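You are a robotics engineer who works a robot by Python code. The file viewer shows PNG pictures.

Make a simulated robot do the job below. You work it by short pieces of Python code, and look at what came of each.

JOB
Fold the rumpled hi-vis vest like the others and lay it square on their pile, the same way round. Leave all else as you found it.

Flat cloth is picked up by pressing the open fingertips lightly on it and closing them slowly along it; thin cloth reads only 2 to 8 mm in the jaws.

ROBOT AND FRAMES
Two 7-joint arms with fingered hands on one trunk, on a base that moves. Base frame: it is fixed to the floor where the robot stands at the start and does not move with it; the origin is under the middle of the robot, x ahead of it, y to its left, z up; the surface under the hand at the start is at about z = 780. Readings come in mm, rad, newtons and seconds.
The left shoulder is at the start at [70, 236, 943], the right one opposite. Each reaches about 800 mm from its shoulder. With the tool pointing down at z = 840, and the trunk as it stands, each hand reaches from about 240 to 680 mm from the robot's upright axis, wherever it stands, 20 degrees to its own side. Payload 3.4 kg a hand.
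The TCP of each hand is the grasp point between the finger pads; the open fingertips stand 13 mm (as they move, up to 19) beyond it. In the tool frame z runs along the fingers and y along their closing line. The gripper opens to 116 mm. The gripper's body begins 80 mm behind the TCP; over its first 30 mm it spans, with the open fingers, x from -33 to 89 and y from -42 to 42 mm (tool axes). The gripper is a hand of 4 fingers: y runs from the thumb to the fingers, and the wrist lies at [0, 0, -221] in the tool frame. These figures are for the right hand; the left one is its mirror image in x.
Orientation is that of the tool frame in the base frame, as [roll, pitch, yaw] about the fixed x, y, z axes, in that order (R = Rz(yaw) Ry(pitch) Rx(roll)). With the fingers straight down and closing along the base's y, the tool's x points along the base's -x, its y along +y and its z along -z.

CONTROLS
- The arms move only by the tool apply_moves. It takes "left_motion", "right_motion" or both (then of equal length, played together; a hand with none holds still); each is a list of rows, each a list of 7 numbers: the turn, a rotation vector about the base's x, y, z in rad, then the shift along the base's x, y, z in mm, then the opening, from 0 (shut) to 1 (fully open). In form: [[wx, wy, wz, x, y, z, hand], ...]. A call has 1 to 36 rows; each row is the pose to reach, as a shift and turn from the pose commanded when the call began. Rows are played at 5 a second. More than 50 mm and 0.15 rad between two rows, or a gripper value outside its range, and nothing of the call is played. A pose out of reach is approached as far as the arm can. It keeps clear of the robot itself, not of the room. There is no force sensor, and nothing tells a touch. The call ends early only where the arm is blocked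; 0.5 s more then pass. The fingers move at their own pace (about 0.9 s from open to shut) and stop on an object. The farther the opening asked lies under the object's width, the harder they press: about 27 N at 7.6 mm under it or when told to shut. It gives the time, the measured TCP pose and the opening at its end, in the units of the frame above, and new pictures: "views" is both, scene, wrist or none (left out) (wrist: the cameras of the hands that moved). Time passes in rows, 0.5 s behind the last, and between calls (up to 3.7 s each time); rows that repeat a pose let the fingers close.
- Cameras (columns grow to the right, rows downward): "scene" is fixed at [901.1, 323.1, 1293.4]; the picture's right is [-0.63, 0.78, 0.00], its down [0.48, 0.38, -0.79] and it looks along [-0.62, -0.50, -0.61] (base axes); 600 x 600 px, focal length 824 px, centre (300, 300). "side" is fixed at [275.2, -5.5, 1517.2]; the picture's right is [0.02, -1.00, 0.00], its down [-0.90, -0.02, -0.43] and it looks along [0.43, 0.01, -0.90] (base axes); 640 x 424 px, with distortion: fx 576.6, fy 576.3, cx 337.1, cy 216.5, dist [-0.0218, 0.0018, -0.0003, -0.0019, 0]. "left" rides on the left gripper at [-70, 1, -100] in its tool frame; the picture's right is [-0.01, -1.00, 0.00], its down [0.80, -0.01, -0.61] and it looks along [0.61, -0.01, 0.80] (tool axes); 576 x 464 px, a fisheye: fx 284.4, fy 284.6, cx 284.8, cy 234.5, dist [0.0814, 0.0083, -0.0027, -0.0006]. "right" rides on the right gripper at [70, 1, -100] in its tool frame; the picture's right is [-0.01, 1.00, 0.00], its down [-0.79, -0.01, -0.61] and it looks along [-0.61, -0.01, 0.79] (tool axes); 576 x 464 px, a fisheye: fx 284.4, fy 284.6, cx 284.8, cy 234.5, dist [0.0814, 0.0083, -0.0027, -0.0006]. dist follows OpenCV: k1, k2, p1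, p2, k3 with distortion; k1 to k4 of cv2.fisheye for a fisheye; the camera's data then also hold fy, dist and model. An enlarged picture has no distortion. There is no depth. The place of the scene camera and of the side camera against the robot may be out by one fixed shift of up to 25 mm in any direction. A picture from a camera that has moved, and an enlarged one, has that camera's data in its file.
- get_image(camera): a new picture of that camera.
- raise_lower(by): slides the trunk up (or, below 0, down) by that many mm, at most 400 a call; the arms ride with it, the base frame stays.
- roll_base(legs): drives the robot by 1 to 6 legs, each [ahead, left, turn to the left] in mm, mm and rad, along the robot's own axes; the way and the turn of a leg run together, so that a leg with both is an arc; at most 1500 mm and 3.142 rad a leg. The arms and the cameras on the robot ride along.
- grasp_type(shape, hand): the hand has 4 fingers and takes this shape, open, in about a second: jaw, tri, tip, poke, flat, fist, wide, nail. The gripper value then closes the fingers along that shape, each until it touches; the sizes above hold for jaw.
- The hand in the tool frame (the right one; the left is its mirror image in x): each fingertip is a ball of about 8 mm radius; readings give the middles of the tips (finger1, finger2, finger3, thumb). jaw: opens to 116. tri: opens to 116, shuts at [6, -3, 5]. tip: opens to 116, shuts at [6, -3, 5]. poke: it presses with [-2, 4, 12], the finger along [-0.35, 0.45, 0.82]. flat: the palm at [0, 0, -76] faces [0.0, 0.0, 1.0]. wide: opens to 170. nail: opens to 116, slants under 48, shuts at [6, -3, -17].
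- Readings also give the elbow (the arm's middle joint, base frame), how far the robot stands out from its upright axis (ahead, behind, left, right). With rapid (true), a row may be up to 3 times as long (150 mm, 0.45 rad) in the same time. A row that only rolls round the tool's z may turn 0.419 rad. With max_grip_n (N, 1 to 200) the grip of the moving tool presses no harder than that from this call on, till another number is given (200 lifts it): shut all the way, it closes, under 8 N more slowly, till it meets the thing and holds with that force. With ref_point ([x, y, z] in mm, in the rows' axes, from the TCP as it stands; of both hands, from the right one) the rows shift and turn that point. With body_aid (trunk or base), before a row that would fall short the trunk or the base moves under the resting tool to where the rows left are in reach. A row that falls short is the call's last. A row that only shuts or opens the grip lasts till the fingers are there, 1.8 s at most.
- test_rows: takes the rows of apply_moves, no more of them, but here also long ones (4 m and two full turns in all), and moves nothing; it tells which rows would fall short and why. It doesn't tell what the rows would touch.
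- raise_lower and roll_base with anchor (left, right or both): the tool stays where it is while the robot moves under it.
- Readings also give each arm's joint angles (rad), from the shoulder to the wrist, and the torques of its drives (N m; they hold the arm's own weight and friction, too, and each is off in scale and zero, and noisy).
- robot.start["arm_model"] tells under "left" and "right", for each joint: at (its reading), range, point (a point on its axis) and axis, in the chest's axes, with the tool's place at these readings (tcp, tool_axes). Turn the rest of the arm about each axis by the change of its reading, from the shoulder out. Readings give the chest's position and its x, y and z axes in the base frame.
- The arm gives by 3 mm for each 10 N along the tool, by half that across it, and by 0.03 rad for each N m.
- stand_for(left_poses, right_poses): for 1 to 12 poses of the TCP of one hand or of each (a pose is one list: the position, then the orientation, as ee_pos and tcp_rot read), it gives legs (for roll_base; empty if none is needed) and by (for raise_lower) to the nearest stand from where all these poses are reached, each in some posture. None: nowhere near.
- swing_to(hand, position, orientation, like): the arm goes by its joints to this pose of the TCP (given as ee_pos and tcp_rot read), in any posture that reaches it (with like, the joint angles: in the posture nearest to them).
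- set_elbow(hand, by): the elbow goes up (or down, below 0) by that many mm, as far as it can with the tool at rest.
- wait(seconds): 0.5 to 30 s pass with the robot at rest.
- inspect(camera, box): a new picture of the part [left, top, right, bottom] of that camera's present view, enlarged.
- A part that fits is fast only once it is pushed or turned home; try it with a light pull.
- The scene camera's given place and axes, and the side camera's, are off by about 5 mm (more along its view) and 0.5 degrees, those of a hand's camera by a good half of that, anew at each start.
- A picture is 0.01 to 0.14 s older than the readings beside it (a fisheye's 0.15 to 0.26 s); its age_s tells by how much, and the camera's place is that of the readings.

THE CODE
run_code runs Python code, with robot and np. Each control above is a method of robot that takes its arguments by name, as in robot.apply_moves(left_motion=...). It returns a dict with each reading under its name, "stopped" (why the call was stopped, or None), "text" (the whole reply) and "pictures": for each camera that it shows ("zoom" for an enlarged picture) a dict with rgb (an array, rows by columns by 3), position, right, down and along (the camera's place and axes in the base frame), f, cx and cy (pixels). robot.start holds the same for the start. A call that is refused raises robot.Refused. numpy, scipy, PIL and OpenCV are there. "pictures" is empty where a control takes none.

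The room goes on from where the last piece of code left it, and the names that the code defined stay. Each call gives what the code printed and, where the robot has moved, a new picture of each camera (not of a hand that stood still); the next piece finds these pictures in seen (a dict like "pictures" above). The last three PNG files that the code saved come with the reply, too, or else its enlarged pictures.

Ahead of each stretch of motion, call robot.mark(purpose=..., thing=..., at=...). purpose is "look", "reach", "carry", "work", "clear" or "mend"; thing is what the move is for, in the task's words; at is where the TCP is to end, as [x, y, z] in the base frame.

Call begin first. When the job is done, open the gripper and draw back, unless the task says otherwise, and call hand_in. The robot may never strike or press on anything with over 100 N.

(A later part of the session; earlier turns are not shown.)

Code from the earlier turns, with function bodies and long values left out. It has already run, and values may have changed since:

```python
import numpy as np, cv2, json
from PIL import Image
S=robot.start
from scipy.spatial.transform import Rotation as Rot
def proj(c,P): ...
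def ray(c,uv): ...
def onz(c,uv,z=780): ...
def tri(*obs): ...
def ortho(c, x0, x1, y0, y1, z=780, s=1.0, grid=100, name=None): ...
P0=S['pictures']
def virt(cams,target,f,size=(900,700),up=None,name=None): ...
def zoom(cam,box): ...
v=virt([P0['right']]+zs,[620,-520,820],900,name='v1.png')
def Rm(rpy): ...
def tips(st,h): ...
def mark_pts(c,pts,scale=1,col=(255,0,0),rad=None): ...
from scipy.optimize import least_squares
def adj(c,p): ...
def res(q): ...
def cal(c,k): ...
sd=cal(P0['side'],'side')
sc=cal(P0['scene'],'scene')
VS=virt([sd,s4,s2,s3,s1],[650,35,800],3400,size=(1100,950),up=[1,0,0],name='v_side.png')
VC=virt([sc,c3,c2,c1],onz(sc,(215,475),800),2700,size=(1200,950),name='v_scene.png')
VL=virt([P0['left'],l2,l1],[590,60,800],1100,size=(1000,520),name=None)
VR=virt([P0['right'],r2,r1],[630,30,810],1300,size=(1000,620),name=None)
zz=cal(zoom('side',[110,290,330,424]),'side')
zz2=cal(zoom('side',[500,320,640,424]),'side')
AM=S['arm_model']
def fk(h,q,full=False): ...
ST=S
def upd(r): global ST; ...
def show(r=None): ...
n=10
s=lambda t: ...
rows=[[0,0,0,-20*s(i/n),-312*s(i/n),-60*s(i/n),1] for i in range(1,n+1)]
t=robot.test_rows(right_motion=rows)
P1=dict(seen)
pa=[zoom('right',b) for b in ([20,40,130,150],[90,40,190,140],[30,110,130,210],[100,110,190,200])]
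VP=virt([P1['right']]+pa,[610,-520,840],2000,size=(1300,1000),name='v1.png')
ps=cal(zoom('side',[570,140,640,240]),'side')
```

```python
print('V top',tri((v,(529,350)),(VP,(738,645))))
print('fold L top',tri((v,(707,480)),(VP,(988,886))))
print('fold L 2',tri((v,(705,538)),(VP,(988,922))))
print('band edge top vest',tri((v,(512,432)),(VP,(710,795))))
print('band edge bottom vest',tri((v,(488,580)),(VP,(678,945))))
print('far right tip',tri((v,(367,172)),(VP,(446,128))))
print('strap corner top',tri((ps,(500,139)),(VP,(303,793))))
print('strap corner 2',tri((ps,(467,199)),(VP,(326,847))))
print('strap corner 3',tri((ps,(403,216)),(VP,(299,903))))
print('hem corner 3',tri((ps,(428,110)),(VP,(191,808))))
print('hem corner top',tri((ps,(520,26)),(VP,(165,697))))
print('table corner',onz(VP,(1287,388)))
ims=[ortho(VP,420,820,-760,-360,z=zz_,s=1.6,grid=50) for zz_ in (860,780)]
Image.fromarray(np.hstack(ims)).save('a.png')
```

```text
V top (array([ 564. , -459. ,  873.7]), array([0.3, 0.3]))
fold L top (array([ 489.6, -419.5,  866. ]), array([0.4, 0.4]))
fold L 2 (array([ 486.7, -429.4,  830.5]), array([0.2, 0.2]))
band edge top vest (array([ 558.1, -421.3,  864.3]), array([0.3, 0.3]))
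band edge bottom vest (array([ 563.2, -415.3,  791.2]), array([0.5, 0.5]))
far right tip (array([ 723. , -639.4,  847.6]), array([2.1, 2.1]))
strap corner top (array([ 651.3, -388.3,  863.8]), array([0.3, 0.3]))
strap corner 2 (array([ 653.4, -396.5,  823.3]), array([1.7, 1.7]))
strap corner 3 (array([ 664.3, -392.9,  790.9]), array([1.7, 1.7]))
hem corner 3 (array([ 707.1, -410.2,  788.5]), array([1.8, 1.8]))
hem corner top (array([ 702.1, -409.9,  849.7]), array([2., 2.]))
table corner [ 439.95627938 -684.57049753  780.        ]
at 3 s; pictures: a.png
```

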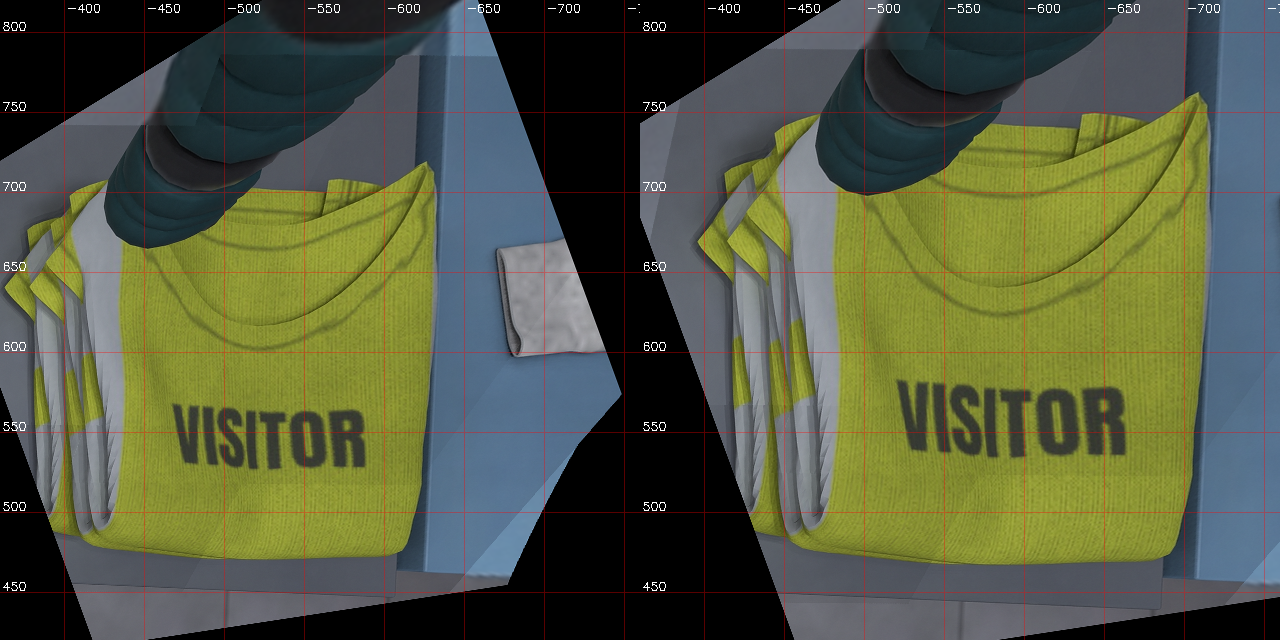

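```python
la=[zoom('left',b) for b in ([310,0,400,75],[380,0,470,75])]
VL1=virt([P1['left']]+la,[590,60,800],2200,size=(1100,560),up=[1,0,0])
ra=[zoom('right',b) for b in ([390,75,480,165],[340,75,430,195])]
VR1=virt([P1['right']]+ra,[640,30,810],2200,size=(1100,800))
Image.fromarray(np.vstack([VL1['rgb'],VR1['rgb']])).save('a.png')
VRo=dict(VR); 
print('strap outer corner',tri((VS,(576,867)),(VR,(287,982-520)),(VL,(637,181))))
print('strap inner (curl)',tri((VS,(292,937)),(VR,(132,856-520)),(VL,(668,424))))
print('neck lump',tri((VS,(240,933)),(VR,(100,800-520)),(VL,(680,455))))
print('neck lump2',tri((VS,(86,712)),(VC,(1143,490))))
print('front neck corner',tri((VS,(154,750)),(VC,(1083,537)),(VL,(527,453))))
print('hem L',tri((VS,(487,170)),(VC,(358,805))))
print('hem R',tri((VS,(835,115)),(VC,(77,540))))
print('band corner',tri((VS,(520,470)),(VC,(733,200))))
print('band/stripe',tri((VS,(345,548)),(VC,(890,350)),(VL,(458,142))))
print('left lump',tri((VS,(265,240)),(VC,(658,680))))
```

```text
strap outer corner (array([557.7,  27.6, 793.4]), array([3.3, 2.2, 1.6]))
strap inner (curl) (array([541.3,  93.2, 793.2]), array([1.5, 1.6, 0.4]))
neck lump (array([538.6, 104.1, 806.9]), array([3.2, 2.7, 1.1]))
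neck lump2 (array([571.9, 130.7, 845.5]), array([0.2, 0.2]))
front neck corner (array([573.3, 118.7, 822.4]), array([1.6, 1.3, 2.6]))
hem L (array([730.6,  53.1, 803.1]), array([3.6, 3.6]))
hem R (array([736.2, -33.7, 816.5]), array([0.9, 0.9]))
band corner (array([605.2,  37. , 885.7]), array([0.9, 0.9]))
band/stripe (array([597.1,  74.2, 868.3]), array([0.6, 4.9, 4.6]))
left lump (array([684.7,  98.2, 849.5]), array([1.8, 1.8]))
at 3 s; pictures: a.png
```

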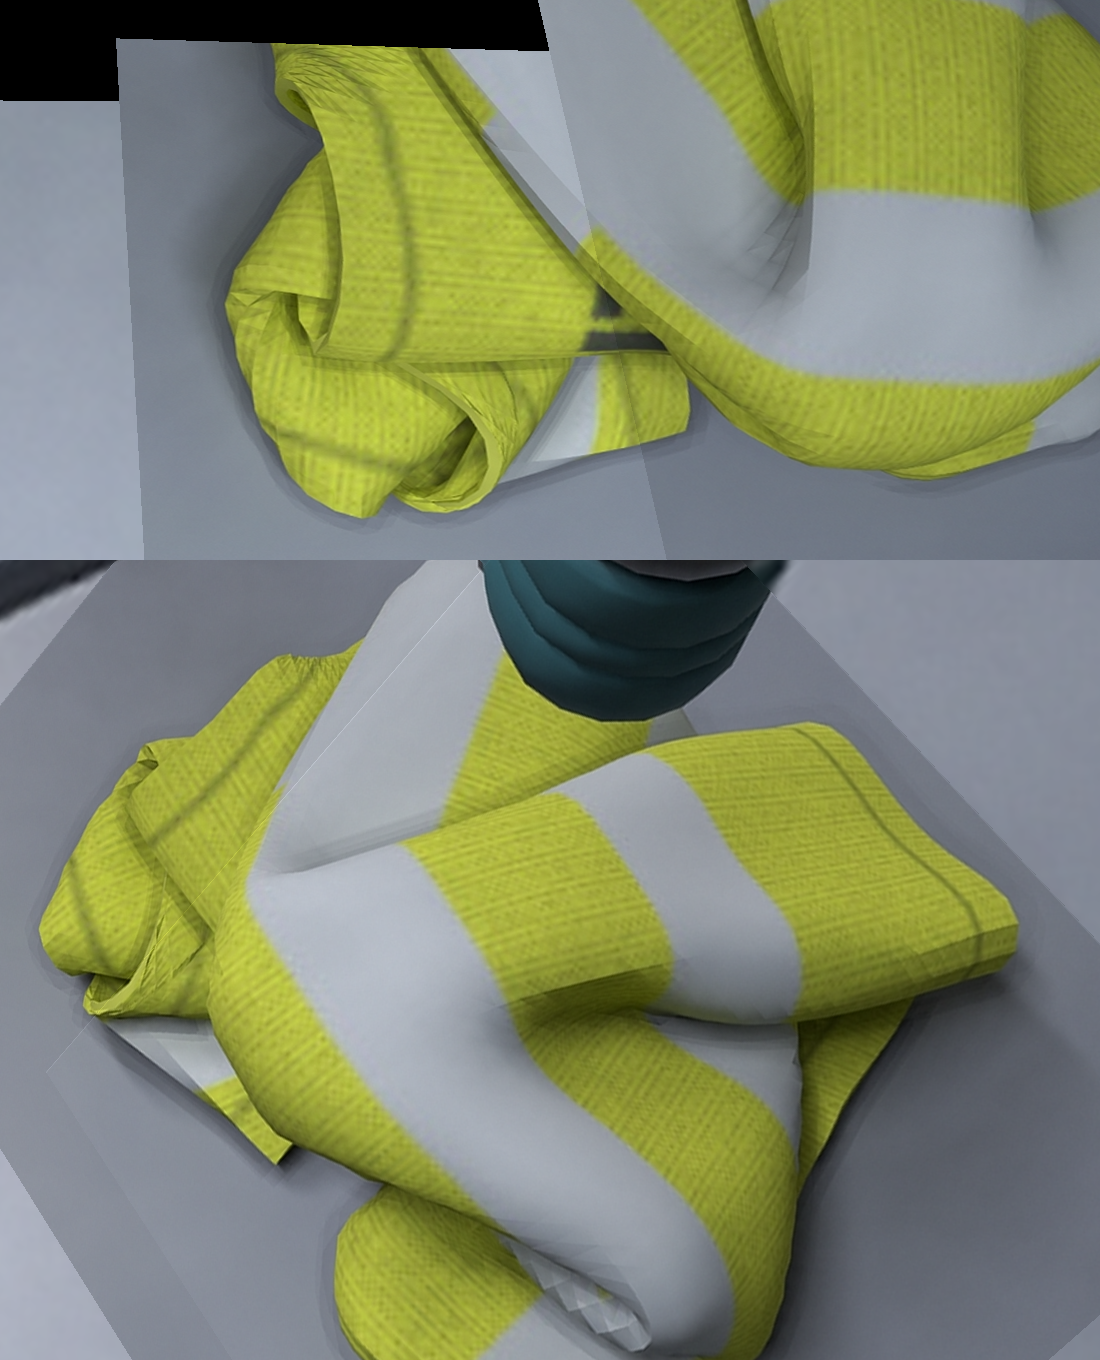

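```python
def toolR(tilt,head=0,roll=0):
    # tilt (deg) of fingers from straight down toward heading; roll 0: tool y = forward/up (thumb under); roll 180: thumb on top; roll 90/-90 closing sideways
    t=np.radians(tilt); z=np.array([np.sin(t),0,-np.cos(t)]); y=np.array([np.cos(t),0,np.sin(t)]); x=np.cross(y,z)
    return Rot.from_euler('z',head,degrees=True).as_matrix()@np.stack([x,y,z],1)@Rot.from_euler('z',roll,degrees=True).as_matrix()
def ik(h,p,R,chest,q0=None,head=0,ntry=1):
    Rc=Rot.from_euler('z',head).as_matrix(); pc=Rc.T@(np.array(p,float)-chest); Rt=Rc.T@R
    lo,hi=np.array(AM[h]['range']).T; best=None; rng=np.random.default_rng(0)
    q0=np.array(ST[h+'_joint angles'] if q0 is None else q0)
    for k in range(ntry):
        qs=np.clip(q0+(rng.normal(0,.8,7) if k else 0),lo+.02,hi-.02)
        def f(q):
            pp,RR=fk(h,q); return np.r_[(pp-pc),200*Rot.from_matrix(RR@Rt.T).as_rotvec(),0.6*(q-q0)]
        o=least_squares(f,qs,bounds=(lo+.01,hi-.01),max_nfev=60)
        e=np.linalg.norm(f(o.x)[:6])
        if best is None or o.cost<best[2]: best=(o.x,e,o.cost)
    q,e,_=best; el=Rc@fk(h,q,True)[2][3]+chest
    return q,e,el
CMD={}
def sync(r=None,hands=('left','right')):
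    r=r or ST
    for h in hands:
        CMD[h]=[np.array(r[h+'_ee_pos'],float),Rm(r[h+'_tcp_rot']),CMD[h][2] if h in CMD else 1.0]
sync()
print(Rot.from_matrix(toolR(0,0,90)).as_euler('xyz'),Rot.from_matrix(toolR(0,0,-90)).as_euler('xyz'))
ch=np.array([103,-96,1163.])
for h,sg in(('left',1),('right',-1)):
  for roll in(0,180):
    q=None; print(h,roll)
    seq=[([555,50,800],55,12),([560,0,1000],55,0),([600,0,1300],70,0),([920,14,1290],85,0),([700,14,1040],70,0),([450,14,800],60,0)]
    for p,t,hd in seq:
        p=np.array(p,float)
        if h=='right': p[1]=-192-p[1]; hd=-hd
        q,e,el=ik(h,p,toolR(t,hd,roll),ch,q,ntry=4 if q is None else 1); print('  ',p,t,q.round(2),round(e,1),el.round())
```

```text
[3.14159265e+00 0.00000000e+00 2.22044605e-16] [3.14159265 0.         3.14159265]
left 0
   [555.  50. 800.] 55 [ 1.59  0.34 -2.48  2.09 -2.85  1.51 -0.64] 0.0 [ 434.  215. 1148.]
   [ 560.    0. 1000.] 55 [ 2.08  0.58 -2.15  2.44 -2.45  1.4  -1.09] 0.0 [ 388.  270. 1268.]
   [ 600.    0. 1300.] 70 [ 2.47  0.69 -1.72  2.1  -1.96  1.4  -1.68] 0.0 [ 314.  293. 1341.]
   [ 920.   14. 1290.] 85 [ 1.96  0.11 -1.93  0.68 -2.3   0.56 -1.94] 0.0 [ 427.  143. 1260.]
   [ 700.   14. 1040.] 70 [ 1.87  0.64 -2.05  2.05 -2.79  1.24 -1.29] 0.0 [ 397.  284. 1222.]
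   [450.  14. 800.] 60 [ 1.5   0.06 -2.56  2.26 -2.85  1.85 -0.48] 18.1 [ 441.  140. 1120.]
left 180
   [555.  50. 800.] 55 [ 1.6   0.34 -2.48  2.09 -2.85  1.51  2.5 ] 0.0 [ 434.  215. 1148.]
   [ 560.    0. 1000.] 55 [ 2.09  0.57 -2.16  2.44 -2.45  1.39  2.06] 0.0 [ 388.  268. 1272.]
   [ 600.    0. 1300.] 70 [ 2.49  0.69 -1.73  2.1  -1.95  1.39  1.46] 0.0 [ 312.  292. 1343.]
   [ 920.   14. 1290.] 85 [ 1.97  0.11 -1.94  0.68 -2.29  0.56  1.2 ] 0.0 [ 427.  142. 1260.]
   [ 700.   14. 1040.] 70 [ 1.88  0.64 -2.06  2.05 -2.79  1.23  1.86] 0.0 [ 397.  283. 1223.]
   [450.  14. 800.] 60 [ 1.5   0.06 -2.56  2.26 -2.85  1.85  2.66] 18.1 [ 441.  140. 1120.]
right 0
   [ 555. -242.  800.] 55 [ 0.84  0.73 -1.7   2.09 -0.17 -1.55  1.82] 0.0 [ 334. -494. 1013.]
   [ 560. -192. 1000.] 55 [ 1.16  0.73 -1.37  2.44  0.34 -1.74  1.47] 0.0 [ 377. -493. 1081.]
   [ 600. -192. 1300.] 70 [ 1.71  0.53 -0.95  2.1   0.74 -1.89  1.13] 0.0 [ 413. -451. 1215.]
   [ 920. -206. 1290.] 85 [ 1.71  0.1  -1.19  0.67  0.39 -0.7   0.88] 0.0 [ 441. -334. 1212.]
   [ 700. -206. 1040.] 70 [ 1.22  0.71 -1.36  2.05  0.14 -1.35  1.38] 0.0 [ 384. -490. 1093.]
   [ 450. -206.  800.] 60 [ 0.68  0.75 -1.9   2.27 -0.58 -1.64  1.81] 0.0 [ 301. -498.  987.]
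right 180
   [ 555. -242.  800.] 55 [ 1.58  0.36 -2.46  2.09  0.27 -1.51 -0.66] 0.0 [ 432. -412. 1144.]
   [ 560. -192. 1000.] 55 [ 2.07  0.59 -2.13  2.44  0.69 -1.41 -1.1 ] 0.0 [ 389. -463. 1265.]
   [ 600. -192. 1300.] 70 [ 2.46  0.69 -1.7   2.1   1.18 -1.41 -1.68] 0.0 [ 316. -485. 1339.]
   [ 920. -206. 1290.] 85 [ 1.96  0.11 -1.92  0.67  0.84 -0.57 -1.95] 0.0 [ 428. -335. 1259.]
   [ 700. -206. 1040.] 70 [ 1.94  0.61 -2.11  2.05  0.37 -1.22 -1.24] 0.0 [ 397. -470. 1235.]
   [ 450. -206.  800.] 60 [ 1.25  0.4  -2.44  2.27 -0.17 -1.84 -0.82] 0.0 [ 409. -423. 1063.]
at 3 s; pictures: none, as the robot has not moved
```

```python
from scipy.spatial.transform import Slerp
from scipy.interpolate import PchipInterpolator
def rows_from(h,poses):
    p0,R0,_=CMD[h]
    return [[*Rot.from_matrix(R@R0.T).as_rotvec(),*(np.array(p)-p0),float(np.clip(g,0,1))] for p,R,g in poses]
def path(h,wps,ease=True):
    # wps: list of (n_rows, pos, R, grip) ; None keeps the last. smooth monotone spline through the waypoints
    p,R,g=CMD[h]; ts=[0];Ps=[np.array(p,float)];Rs=[R];Gs=[g]
    for n,p_,R_,g_ in wps:
        ts.append(ts[-1]+n); Ps.append(Ps[-1] if p_ is None else np.array(p_,float)); Rs.append(Rs[-1] if R_ is None else R_); Gs.append(Gs[-1] if g_ is None else g_)
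    N=ts[-1]; t=np.arange(1,N+1)
    if ease:
        P=PchipInterpolator([-1]+ts+[N+1],np.array([Ps[0]]+Ps+[Ps[-1]]))(t)
    else:
        P=np.stack([np.interp(t,ts,np.array(Ps)[:,k]) for k in range(3)],1)
    RR=Slerp(ts,Rot.from_matrix(np.array(Rs)))(t).as_matrix(); G=np.interp(t,ts,Gs)
    return [(P[i],RR[i],G[i]) for i in range(N)]
def steps(h,ps):
    a=[CMD[h]]+list(ps)
    return max(np.linalg.norm(a[i+1][0]-a[i][0]) for i in range(len(ps))),max(Rot.from_matrix(a[i+1][1]@a[i][1].T).magnitude() for i in range(len(ps)))
def test(**kw):
    for h in kw: print(h,'n',len(kw[h]),'max step',np.round(steps(h,kw[h]),3))
    t=robot.test_rows(**{h+'_motion':rows_from(h,ps) for h,ps in kw.items()}); print(t['text']); return t
def play(views='none',opts={},**kw):
    a={h+'_motion':rows_from(h,ps) for h,ps in kw.items()}
    if views!='none': a['views']=views
    r=robot.apply_moves(**a,**opts); upd(r)
    for h,ps in kw.items():
        CMD[h]=[np.array(ps[-1][0]),ps[-1][1],ps[-1][2]]
        e=np.array(r[h+'_ee_pos'])-CMD[h][0]; ea=Rot.from_matrix(Rm(r[h+'_tcp_rot'])@CMD[h][1].T).magnitude()
        print(h,'at',r[h+'_ee_pos'],'err',e.round(1),round(ea,3),'w',r[h+'_grip_width'])
    if r.get('stopped'): print(r['text'])
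    return r
def rpy(R): return Rot.from_matrix(R).as_euler('xyz').tolist()
robot.mark(purpose='reach',thing='near shoulder strap of the rumpled vest',at=[480,38,900])
upd(robot.roll_base(legs=[[100,-80,0]])); show(); sync()
Rg=toolR(55,12,180)
q,e,el=ik('left',[480,38,900],Rg,np.array(ST['chest position']),[1.4,0.6,-2.0,2.3,0.2,-1.5,-1.0]); print(q.round(2),e,el)
try:
    upd(robot.swing_to(hand='left',position=[480,38,900],orientation=rpy(Rg),like=q.tolist())); show(); sync()
except robot.Refused as ex: print('refused',ex)
```

```text
left [ 598.4  104.8 1175.8] [-3.141e+00 -1.000e-03  3.139e+00] w 115.7 q [ 1.98  0.6  -1.42  1.35 -1.31  2.01 -0.74] elb [ 391.  287. 1265.]
right [ 656.3 -269.1 1189.2] [-3.142e+00 -1.000e-03  3.139e+00] w 115.9 q [ 2.01  0.38 -1.48  0.9   1.75 -2.01 -1.  ] elb [ 412. -394. 1279.]
base [98.7, -83.2, -0.001] chest [103.6, -79.4, 1162.7] t 5.3
[ 1.38  0.54 -2.04  2.47  0.25 -1.96 -0.98] 0.001357609486049772 [ 411.94997791  274.35500758 1104.22137897]
left [480.4  37.8 899.7] [-2.18  -0.004 -1.362] w 115.8 q [ 1.37  0.55 -2.04  2.48  0.22 -1.97 -0.99] elb [ 413.  275. 1100.]
right [ 656.5 -269.6 1188.9] [-3.142e+00 -1.000e-03  3.139e+00] w 115.9 q [ 2.01  0.38 -1.49  0.89  1.75 -2.01 -1.  ] elb [ 412. -394. 1279.]
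base [98.7, -83.2, -0.001] chest [103.4, -79.9, 1162.9] t 9.9
at 10 s; pictures: scene, right, left, side
```

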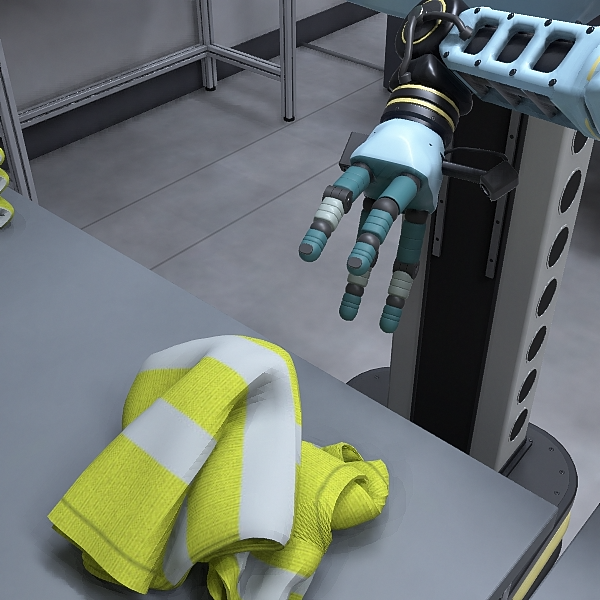

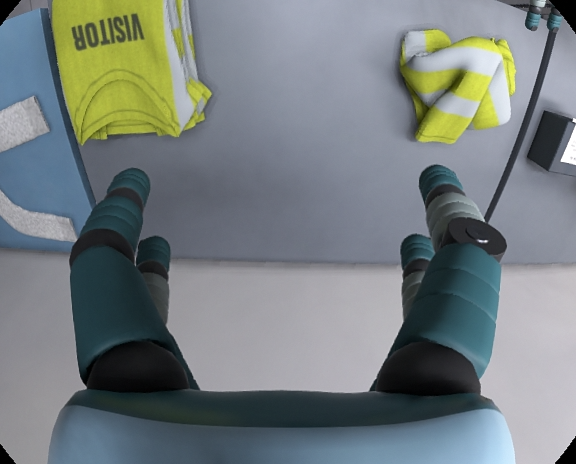

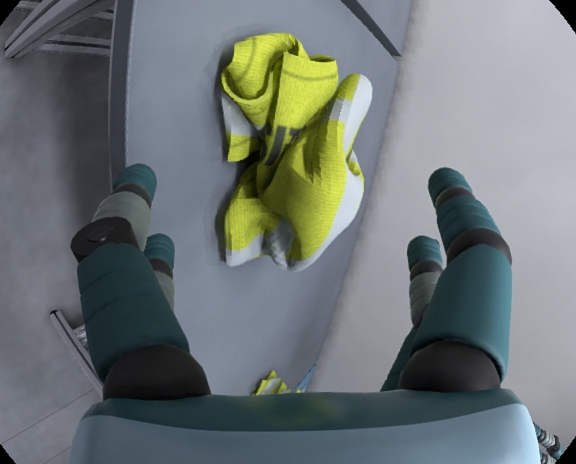

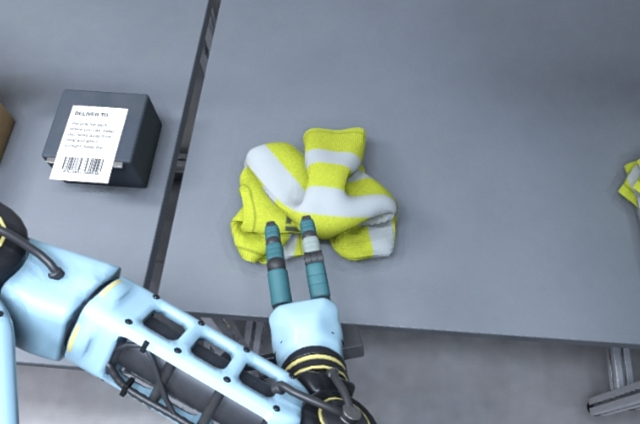

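```python
P2=dict(seen)
la=[zoom('left',b) for b in ([210,25,340,130],[210,90,320,190])]
VL2=virt([P2['left']]+la,[565,70,805],1500,size=(1100,750),name='a.png')
pa=[zoom('right',b) for b in ([45,0,135,80],[120,0,220,80],[55,60,145,150],[130,60,220,150])]
VP2=virt([P2['right']]+pa,[610,-520,850],2000,size=(1300,1000),name='b.png')
```

```text
at 10 s; pictures: a.png, b.png
```

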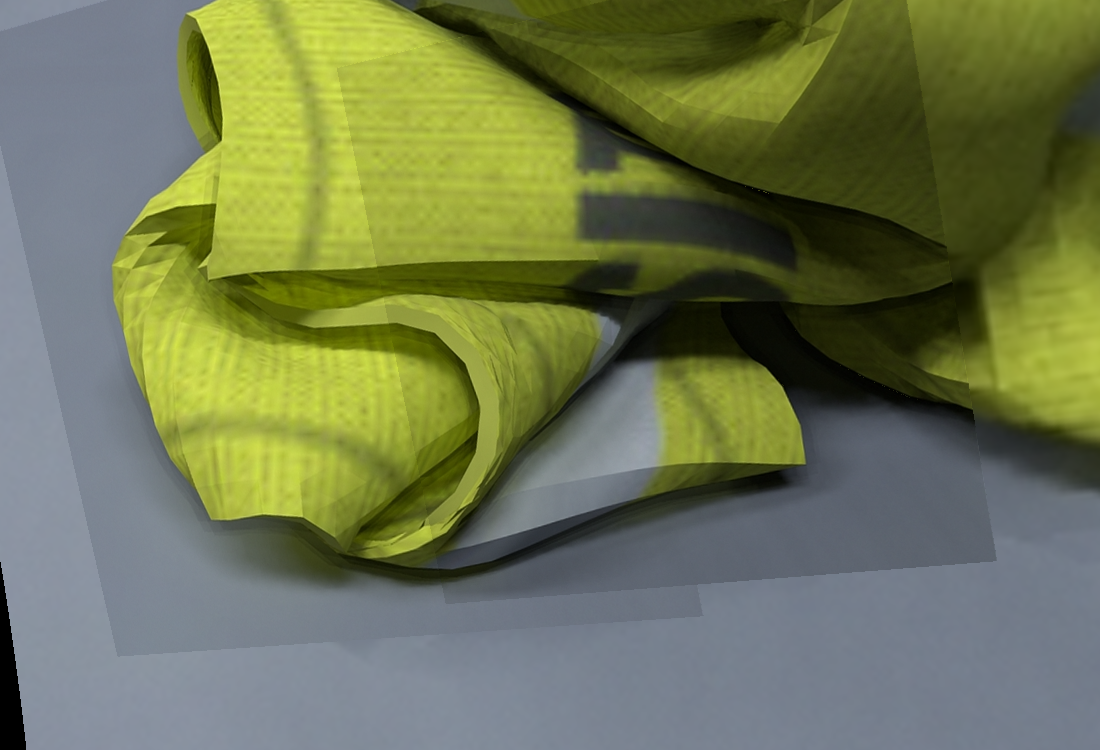

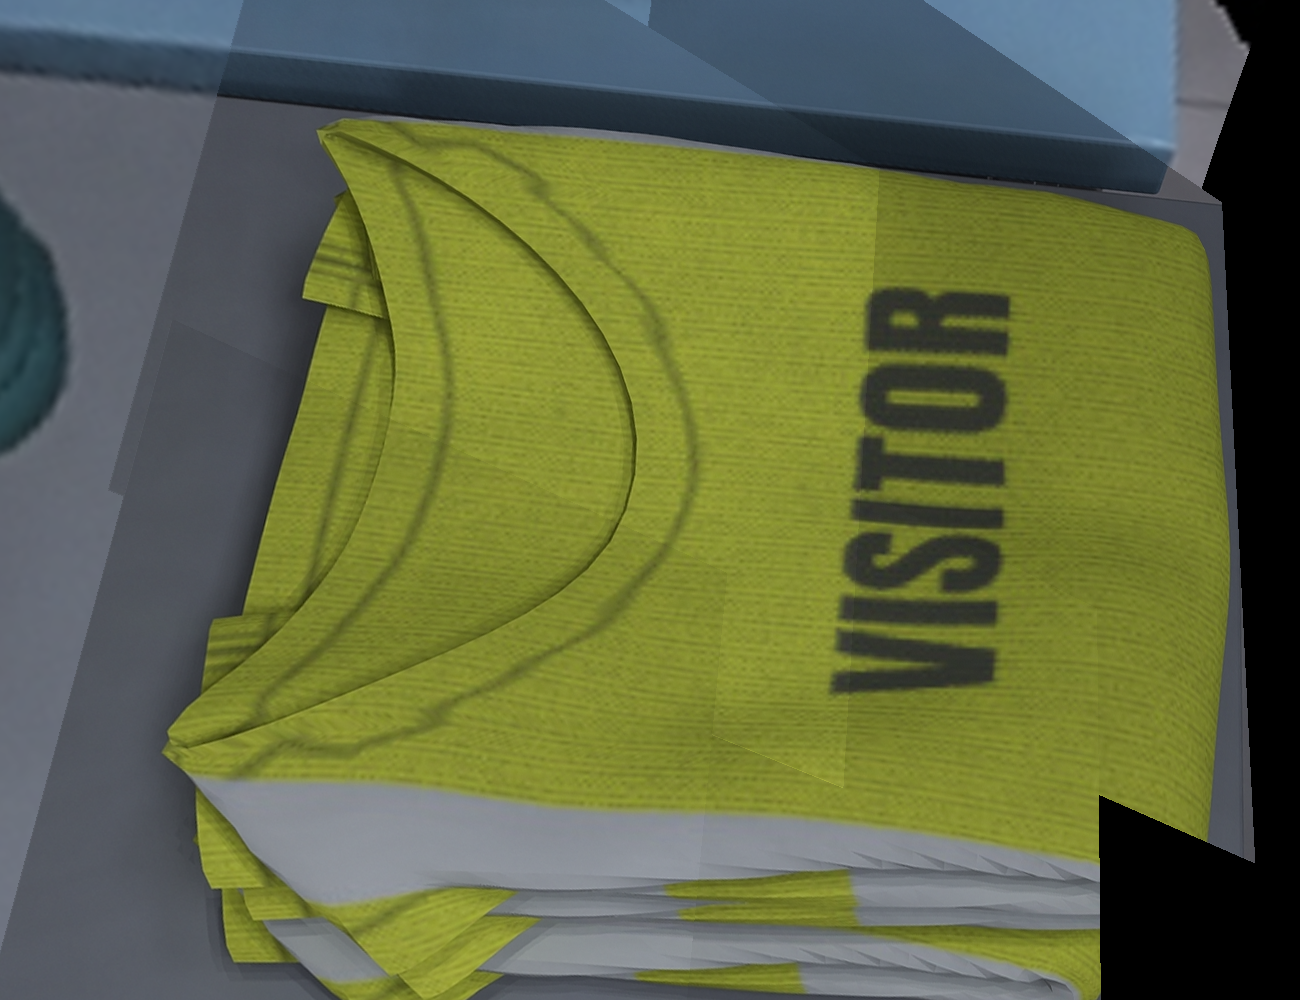

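```python
print('R tip',tri((VP,(446,128)),(VP2,(319,131))))
print('R flap corner',tri((VP,(399,262)),(VP2,(303,297))))
print('front neck bottom R letter',tri((VP,(993,356)),(VP2,(1010,297))))
print('V top',tri((VP,(738,645)),(VP2,(831,692))))
print('hem corner top L',tri((VP,(165,697)),(VP2,(211,886)),(ps,(520,26))))
print('strap corner',tri((VP,(303,793)),(VP2,(386,977)),(ps,(500,139))))
for nm,uv,z_ in (('L flap',(212,619),850),('L tip',(164,750),860),('hem mid',(290,450),845),('back neck',(393,400),856),('front neck',(636,450),866)): print(nm,onz(VP2,uv,z_).round())
print('strap outer corner',tri((VS,(576,867)),(VL2,(805,463)),(VL,(637,181))))
print('stripe edge',tri((VS,(456,891)),(VL2,(642,497)),(VR,(220,916-520))))
print('ring',tri((VS,(330,870)),(VL2,(490,420))))
for uv in [(770,477),(640,505),(520,555),(450,576),(370,570)]: print(uv,onz(VL2,uv,783).round())
im=ortho(VP2,440,760,-680,-360,z=858,s=2.8,grid=20,name='a.png')
```

```text
R tip (array([ 705.5, -603.3,  883. ]), array([1.2, 1.2]))
R flap corner (array([ 706.5, -566.1,  860.4]), array([1.1, 1.1]))
front neck bottom R letter (array([ 526. , -559.9,  892. ]), array([0.7, 0.7]))
V top (array([ 563.7, -458.7,  875. ]), array([0.6, 0.6]))
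hem corner top L (array([ 700.2, -408.4,  852.8]), array([2.2, 0.5, 1.8]))
strap corner (array([ 655.1, -391.4,  857.1]), array([1. , 1.6, 1.1]))
L flap [ 714. -477.  850.]
L tip [ 715. -438.  860.]
hem mid [ 705. -529.  845.]
back neck [ 678. -540.  856.]
front neck [ 614. -525.  866.]
strap outer corner (array([556.4,  28.4, 792.1]), array([1.5, 2. , 3.4]))
stripe edge (array([552.1,  57.3, 791.6]), array([1.7, 1.6, 3.2]))
ring (array([547.9,  81.3, 811.9]), array([0.8, 0.8]))
(770, 477) [561.  34. 783.]
(640, 505) [557.  56. 783.]
(520, 555) [548.  77. 783.]
(450, 576) [544.  88. 783.]
(370, 570) [547. 100. 783.]
at 10 s; pictures: a.png
```

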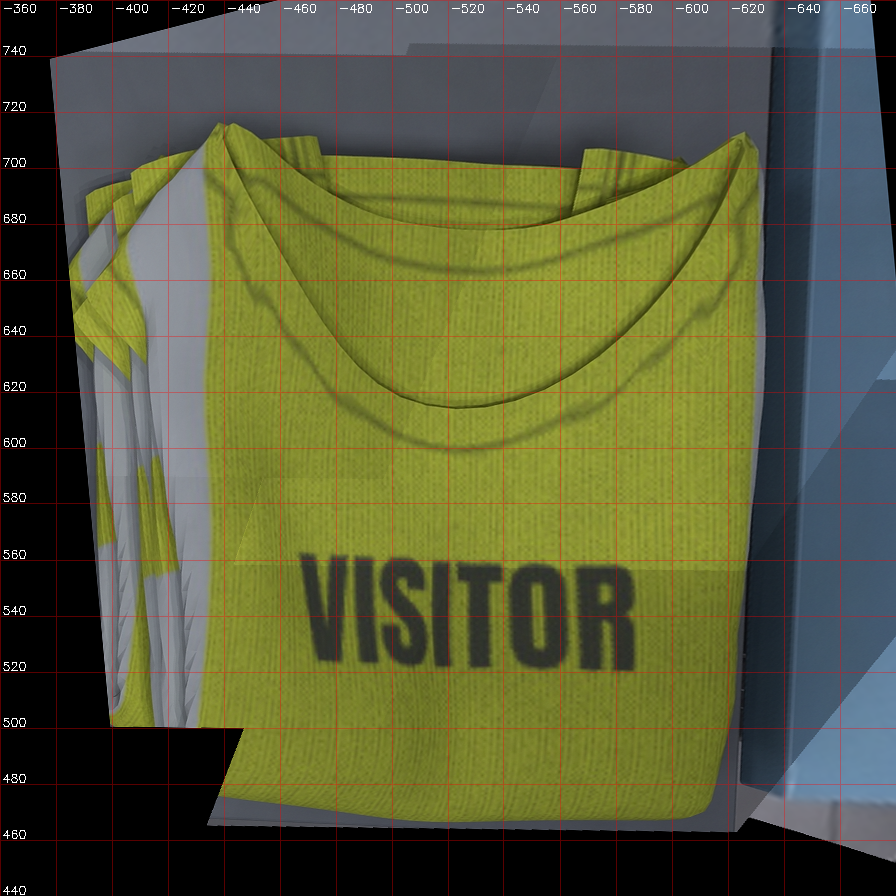

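```python
Rg=toolR(0,8,90)
robot.mark(purpose='reach',thing='near shoulder strap of the rumpled vest',at=[544,41,797])
pl=path('left',[(14,[541,41,850],Rg,0.34)])
t=test(left=pl)
if 'every row is in reach' in t['text']:
    play(left=pl); show(); print(ST['left_fingertips']); print(tips(ST,'left').round(1))
```

```text
left n 14 max step [8.347 0.124]
every row is in reach
left fingertips at the last pose, as now bent (base frame): [[531.0, -27.0, 845.0], [568.0, -22.0, 845.0], [550.0, 109.0, 845.0], [513.0, 104.0, 845.0]]
left at [540.6, 39.8, 850.0] err [-0.4 -1.2  0. ] 0.008 w 37.1
left [540.6  39.8 850. ] [3.136 0.006 0.14 ] w 37.1 q [ 1.14  0.68 -1.35  1.84  1.24 -1.6  -0.3 ] elb [ 383.  304. 1076.]
right [ 656.4 -269.5 1189. ] [-3.142e+00 -1.000e-03  3.139e+00] w 115.9 q [ 2.01  0.38 -1.48  0.89  1.75 -2.02 -1.  ] elb [ 412. -394. 1279.]
base [98.7, -83.2, -0.001] chest [103.6, -80.6, 1161.3] t 13.3
[[-19.2, 26.8, 5.1], [19.1, 27.2, 5.2], [18.4, -26.7, 4.4], [-19.5, -25.8, 4.0]]
[[525.3  10.6 845.2]
 [563.3  15.5 844.8]
 [555.1  68.8 845.3]
 [517.7  62.6 846. ]]
at 13 s; pictures: scene, left, side
```

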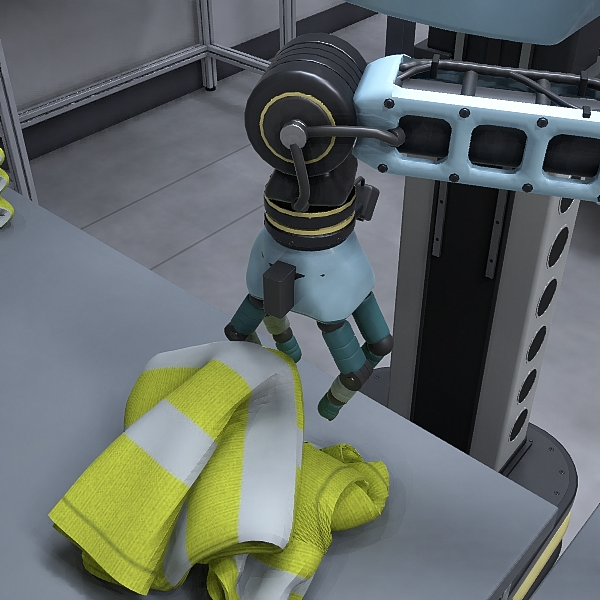

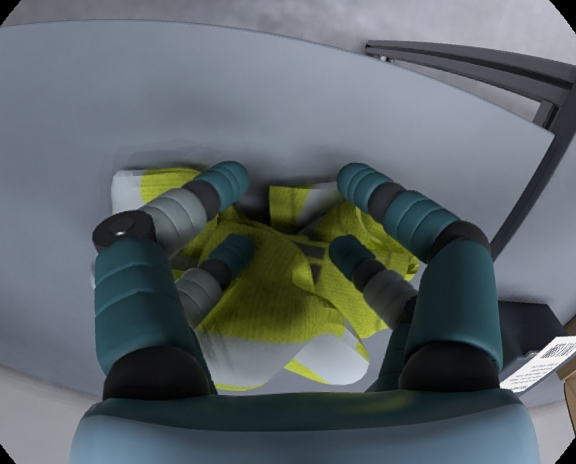

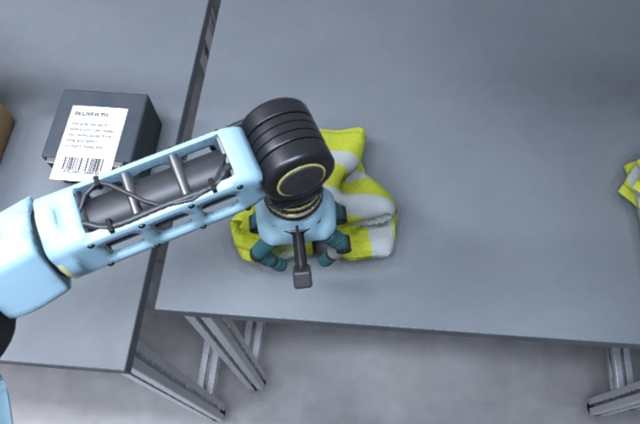

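```python
z=zoom('left',[210,140,400,290])
tp=tips(ST,'left'); land=tp+[3,1,0]; land[:,2]=789
Image.fromarray(mark_pts(z,land,scale=1.5,rad=8)).save('a.png')
print('corner',tri((VS,(576,867)),(VL2,(805,463))), proj(z,[557,28,792])*1.5)
```

```text
corner (array([556. ,  29.7, 790.5]), array([0.1, 0.1])) [237.20771221 330.84900281]
at 13 s; pictures: a.png
```

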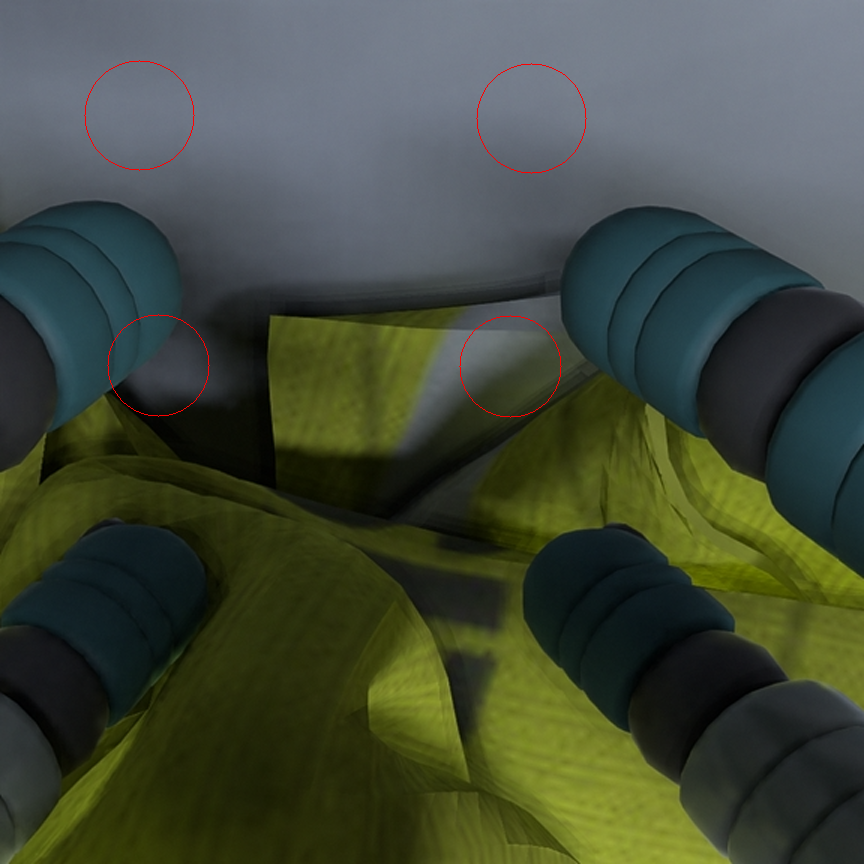

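```python
pl=path('left',[(3,[542,42,812],None,None),(3,[547,43,795],None,None),(1,None,None,None),(7,None,None,0.0),(2,None,None,None)])
play(left=pl); print(ST['left_fingertips']); print(tips(ST,'left').round(1))
z=zoom('left',[200,130,380,300]); Image.fromarray(z['rgb']).save('a.png')
```

```text
left at [546.3, 43.6, 797.8] err [-0.7  0.6  2.8] 0.002 w 0.0
[[-18.6, 4.3, 6.6], [19.0, 6.8, 4.0], [19.3, -11.7, 1.7], [-18.7, -5.0, 5.0]]
[[528.5  36.8 791.2]
 [566.1  39.5 793.8]
 [563.8  57.9 796.1]
 [527.1  46.  792.8]]
at 19 s; pictures: scene, left, side, a.png
```

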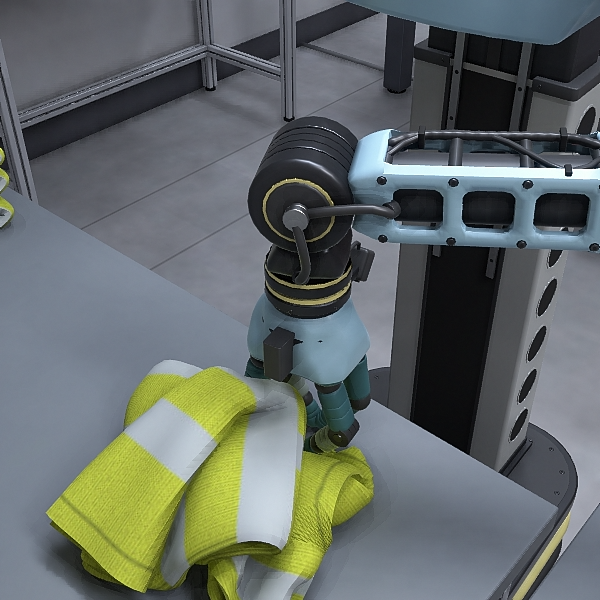

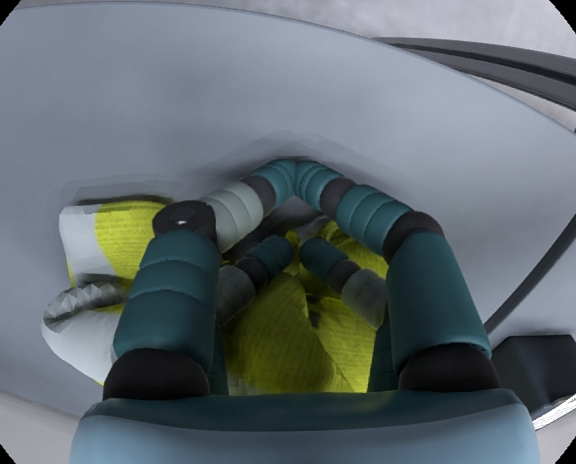

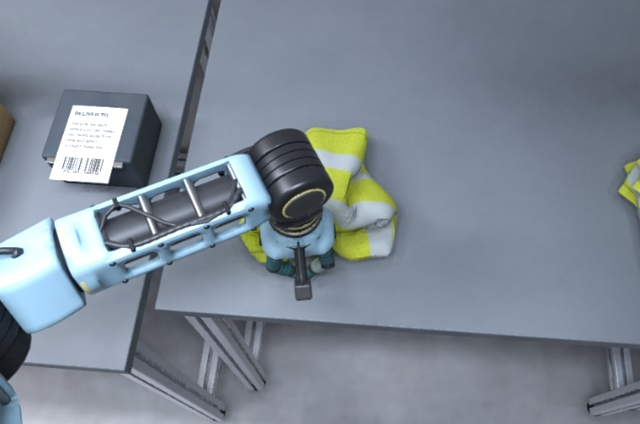

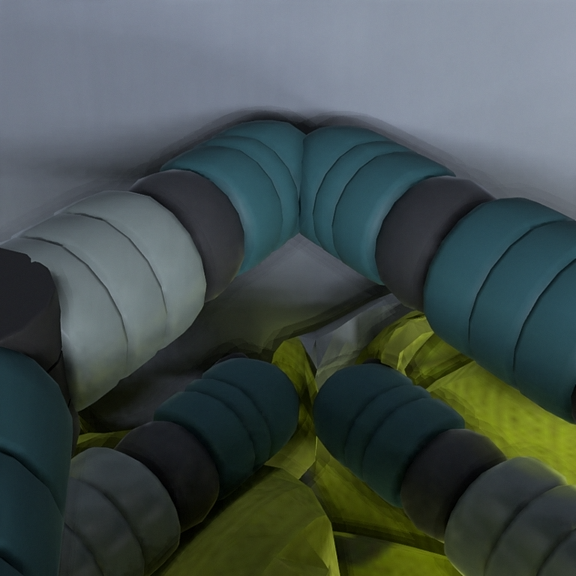

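```python
robot.mark(purpose='work',thing='lift the vest by its shoulder so that it hangs out',at=[550,40,960])
pl=path('left',[(8,[550,40,960],None,None)])
play(left=pl); print(ST['left_fingertips'])
z=zoom('left',[200,130,380,300]); Image.fromarray(z['rgb']).save('a.png')
```

```text
left at [550.7, 39.8, 960.6] err [ 0.7 -0.2  0.6] 0.006 w 0.0
[[-18.6, 4.3, 6.6], [19.0, 6.8, 4.0], [19.2, -9.4, 2.6], [-18.7, -3.9, 4.5]]
at 21 s; pictures: scene, left, side, a.png
```

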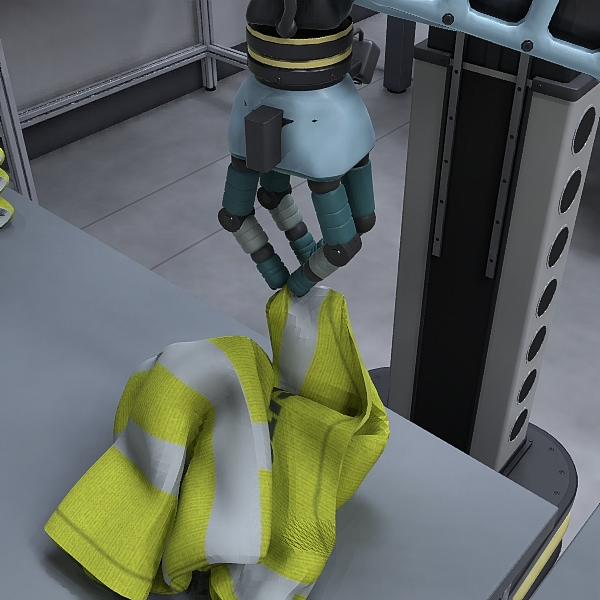

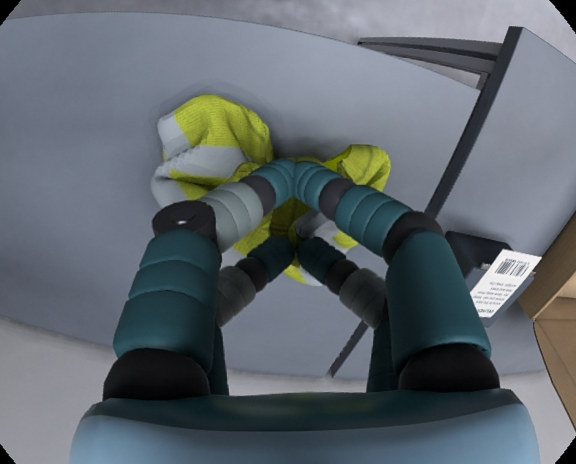

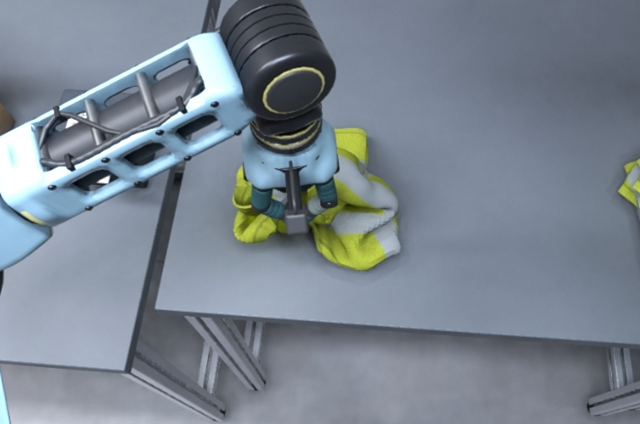

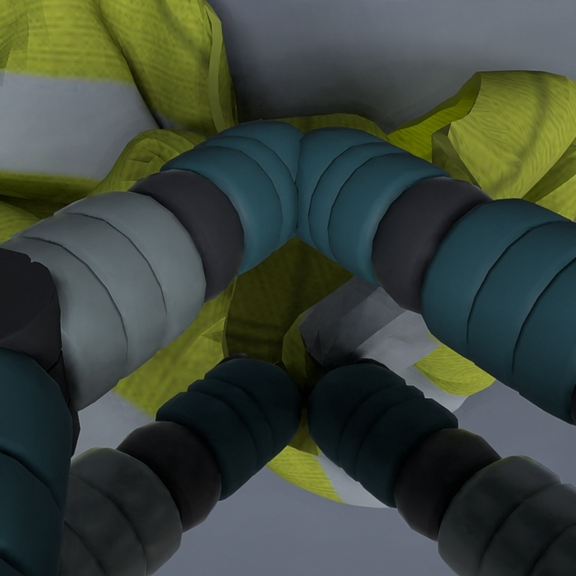

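```python
robot.mark(purpose='work',thing='lift the vest by its shoulder so that it hangs out',at=[610,40,1385])
pl=path('left',[(9,[580,40,1150],toolR(15,5,55),None),(13,[610,40,1385],toolR(60,0,0),None)])
pr=path('right',[(22,[500,-270,1220],toolR(65,35,180),0.6)])
t=test(left=pl,right=pr)
if 'every row is in reach' in t['text']:
    play(left=pl,right=pr); show(); print(ST['left_fingertips'])
```

```text
left n 22 max step [28.392  0.09 ]
right n 22 max step [10.849  0.107]
every row is in reach
left fingertips at the last pose, as now bent (base frame): [[617.0, 21.0, 1386.0], [616.0, 59.0, 1390.0], [606.0, 59.0, 1376.0], [611.0, 21.0, 1380.0]]
right fingertips at the last pose, as now bent (base frame): [[490.0, -299.0, 1159.0], [468.0, -267.0, 1159.0], [514.0, -235.0, 1278.0], [535.0, -267.0, 1278.0]]
left at [608.2, 39.7, 1382.1] err [-1.8 -0.3 -2.9] 0.094 w 0.0
right at [502.1, -271.1, 1221.5] err [ 2.1 -1.1  1.5] 0.161 w 72.5
left [ 608.2   39.7 1382.1] [ 2.153 -0.044  1.511] w 0.0 q [ 2.29  0.59 -1.29  1.63  1.36 -1.69  0.93] elb [ 348.  281. 1328.]
right [ 502.1 -271.1 1221.5] [-2.064  0.084 -1.088] w 72.5 q [ 2.14  1.6  -1.35  2.51  1.7  -1.07 -2.49] elb [ 184. -594. 1182.]
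base [98.7, -83.2, -0.001] chest [102.9, -81.3, 1163.1] t 27.2
[[-18.6, 4.3, 6.6], [18.8, 4.5, 2.6], [19.2, -9.4, 2.6], [-18.7, -3.9, 4.5]]
at 27 s; pictures: scene, right, left, side
```

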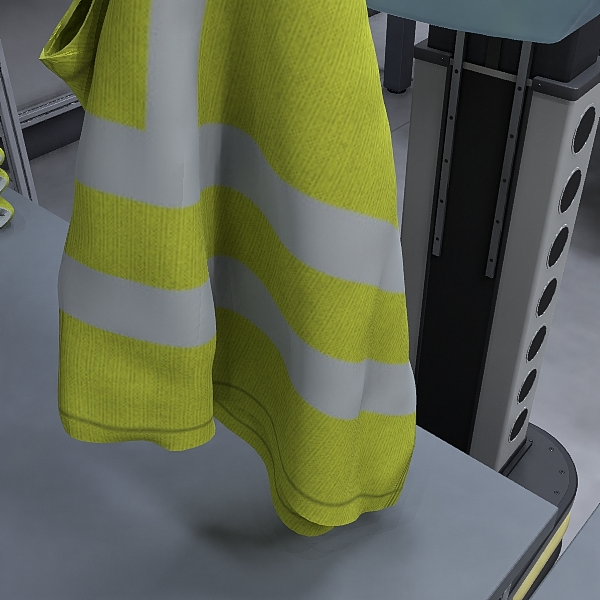

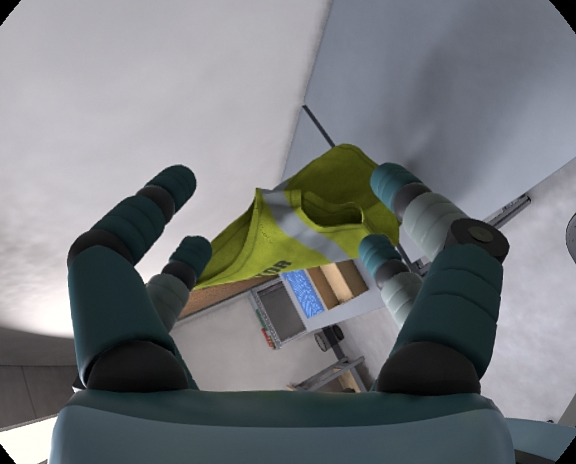

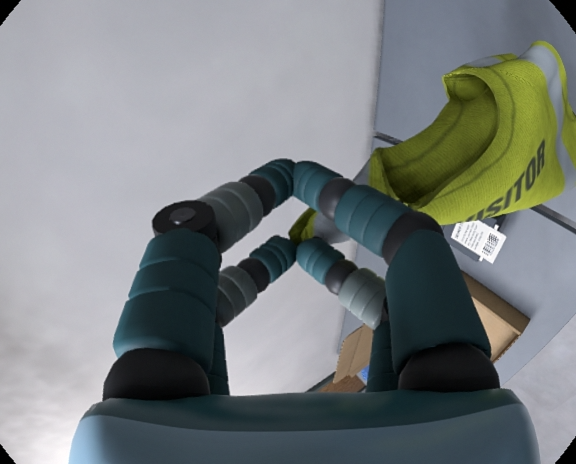

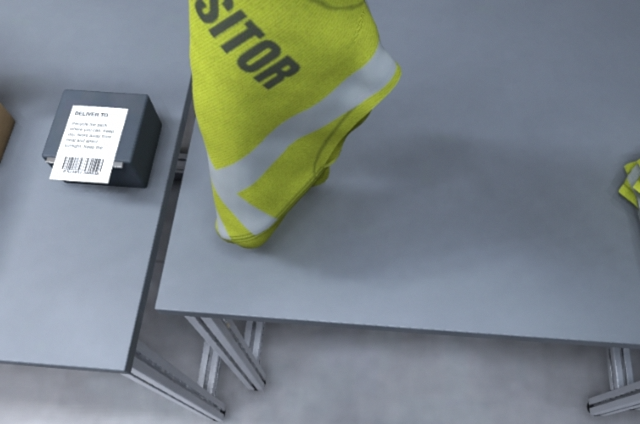

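```python
def img(cam):
    r=robot.get_image(camera=cam); return cal(r['pictures'][cam],cam),r
R3,r=img('right'); print(r['text'])
L3,_=img('left'); S3,_=img('side'); C3,_=img('scene')
zr=zoom('right',[190,130,400,300]); zl=zoom('left',[420,20,576,170])
zs=cal(zoom('side',[270,0,450,190]),'side'); zc=cal(zoom('scene',[0,0,200,200]),'scene')
VR3=virt([R3,zr],zr['position']+300*ray(R3,(295,220)),1000,size=(800,900),name='a.png')
VL3=virt([L3,zl],zl['position']+300*ray(L3,(490,110)),1300,size=(900,800),name='b.png')
Image.fromarray(np.hstack([np.pad(zs['rgb'],((0,600-zs['rgb'].shape[0]),(0,0),(0,0))),zc['rgb']])).save('c.png')
```

```text
taken
at 31 s; pictures: a.png, b.png, c.png
```

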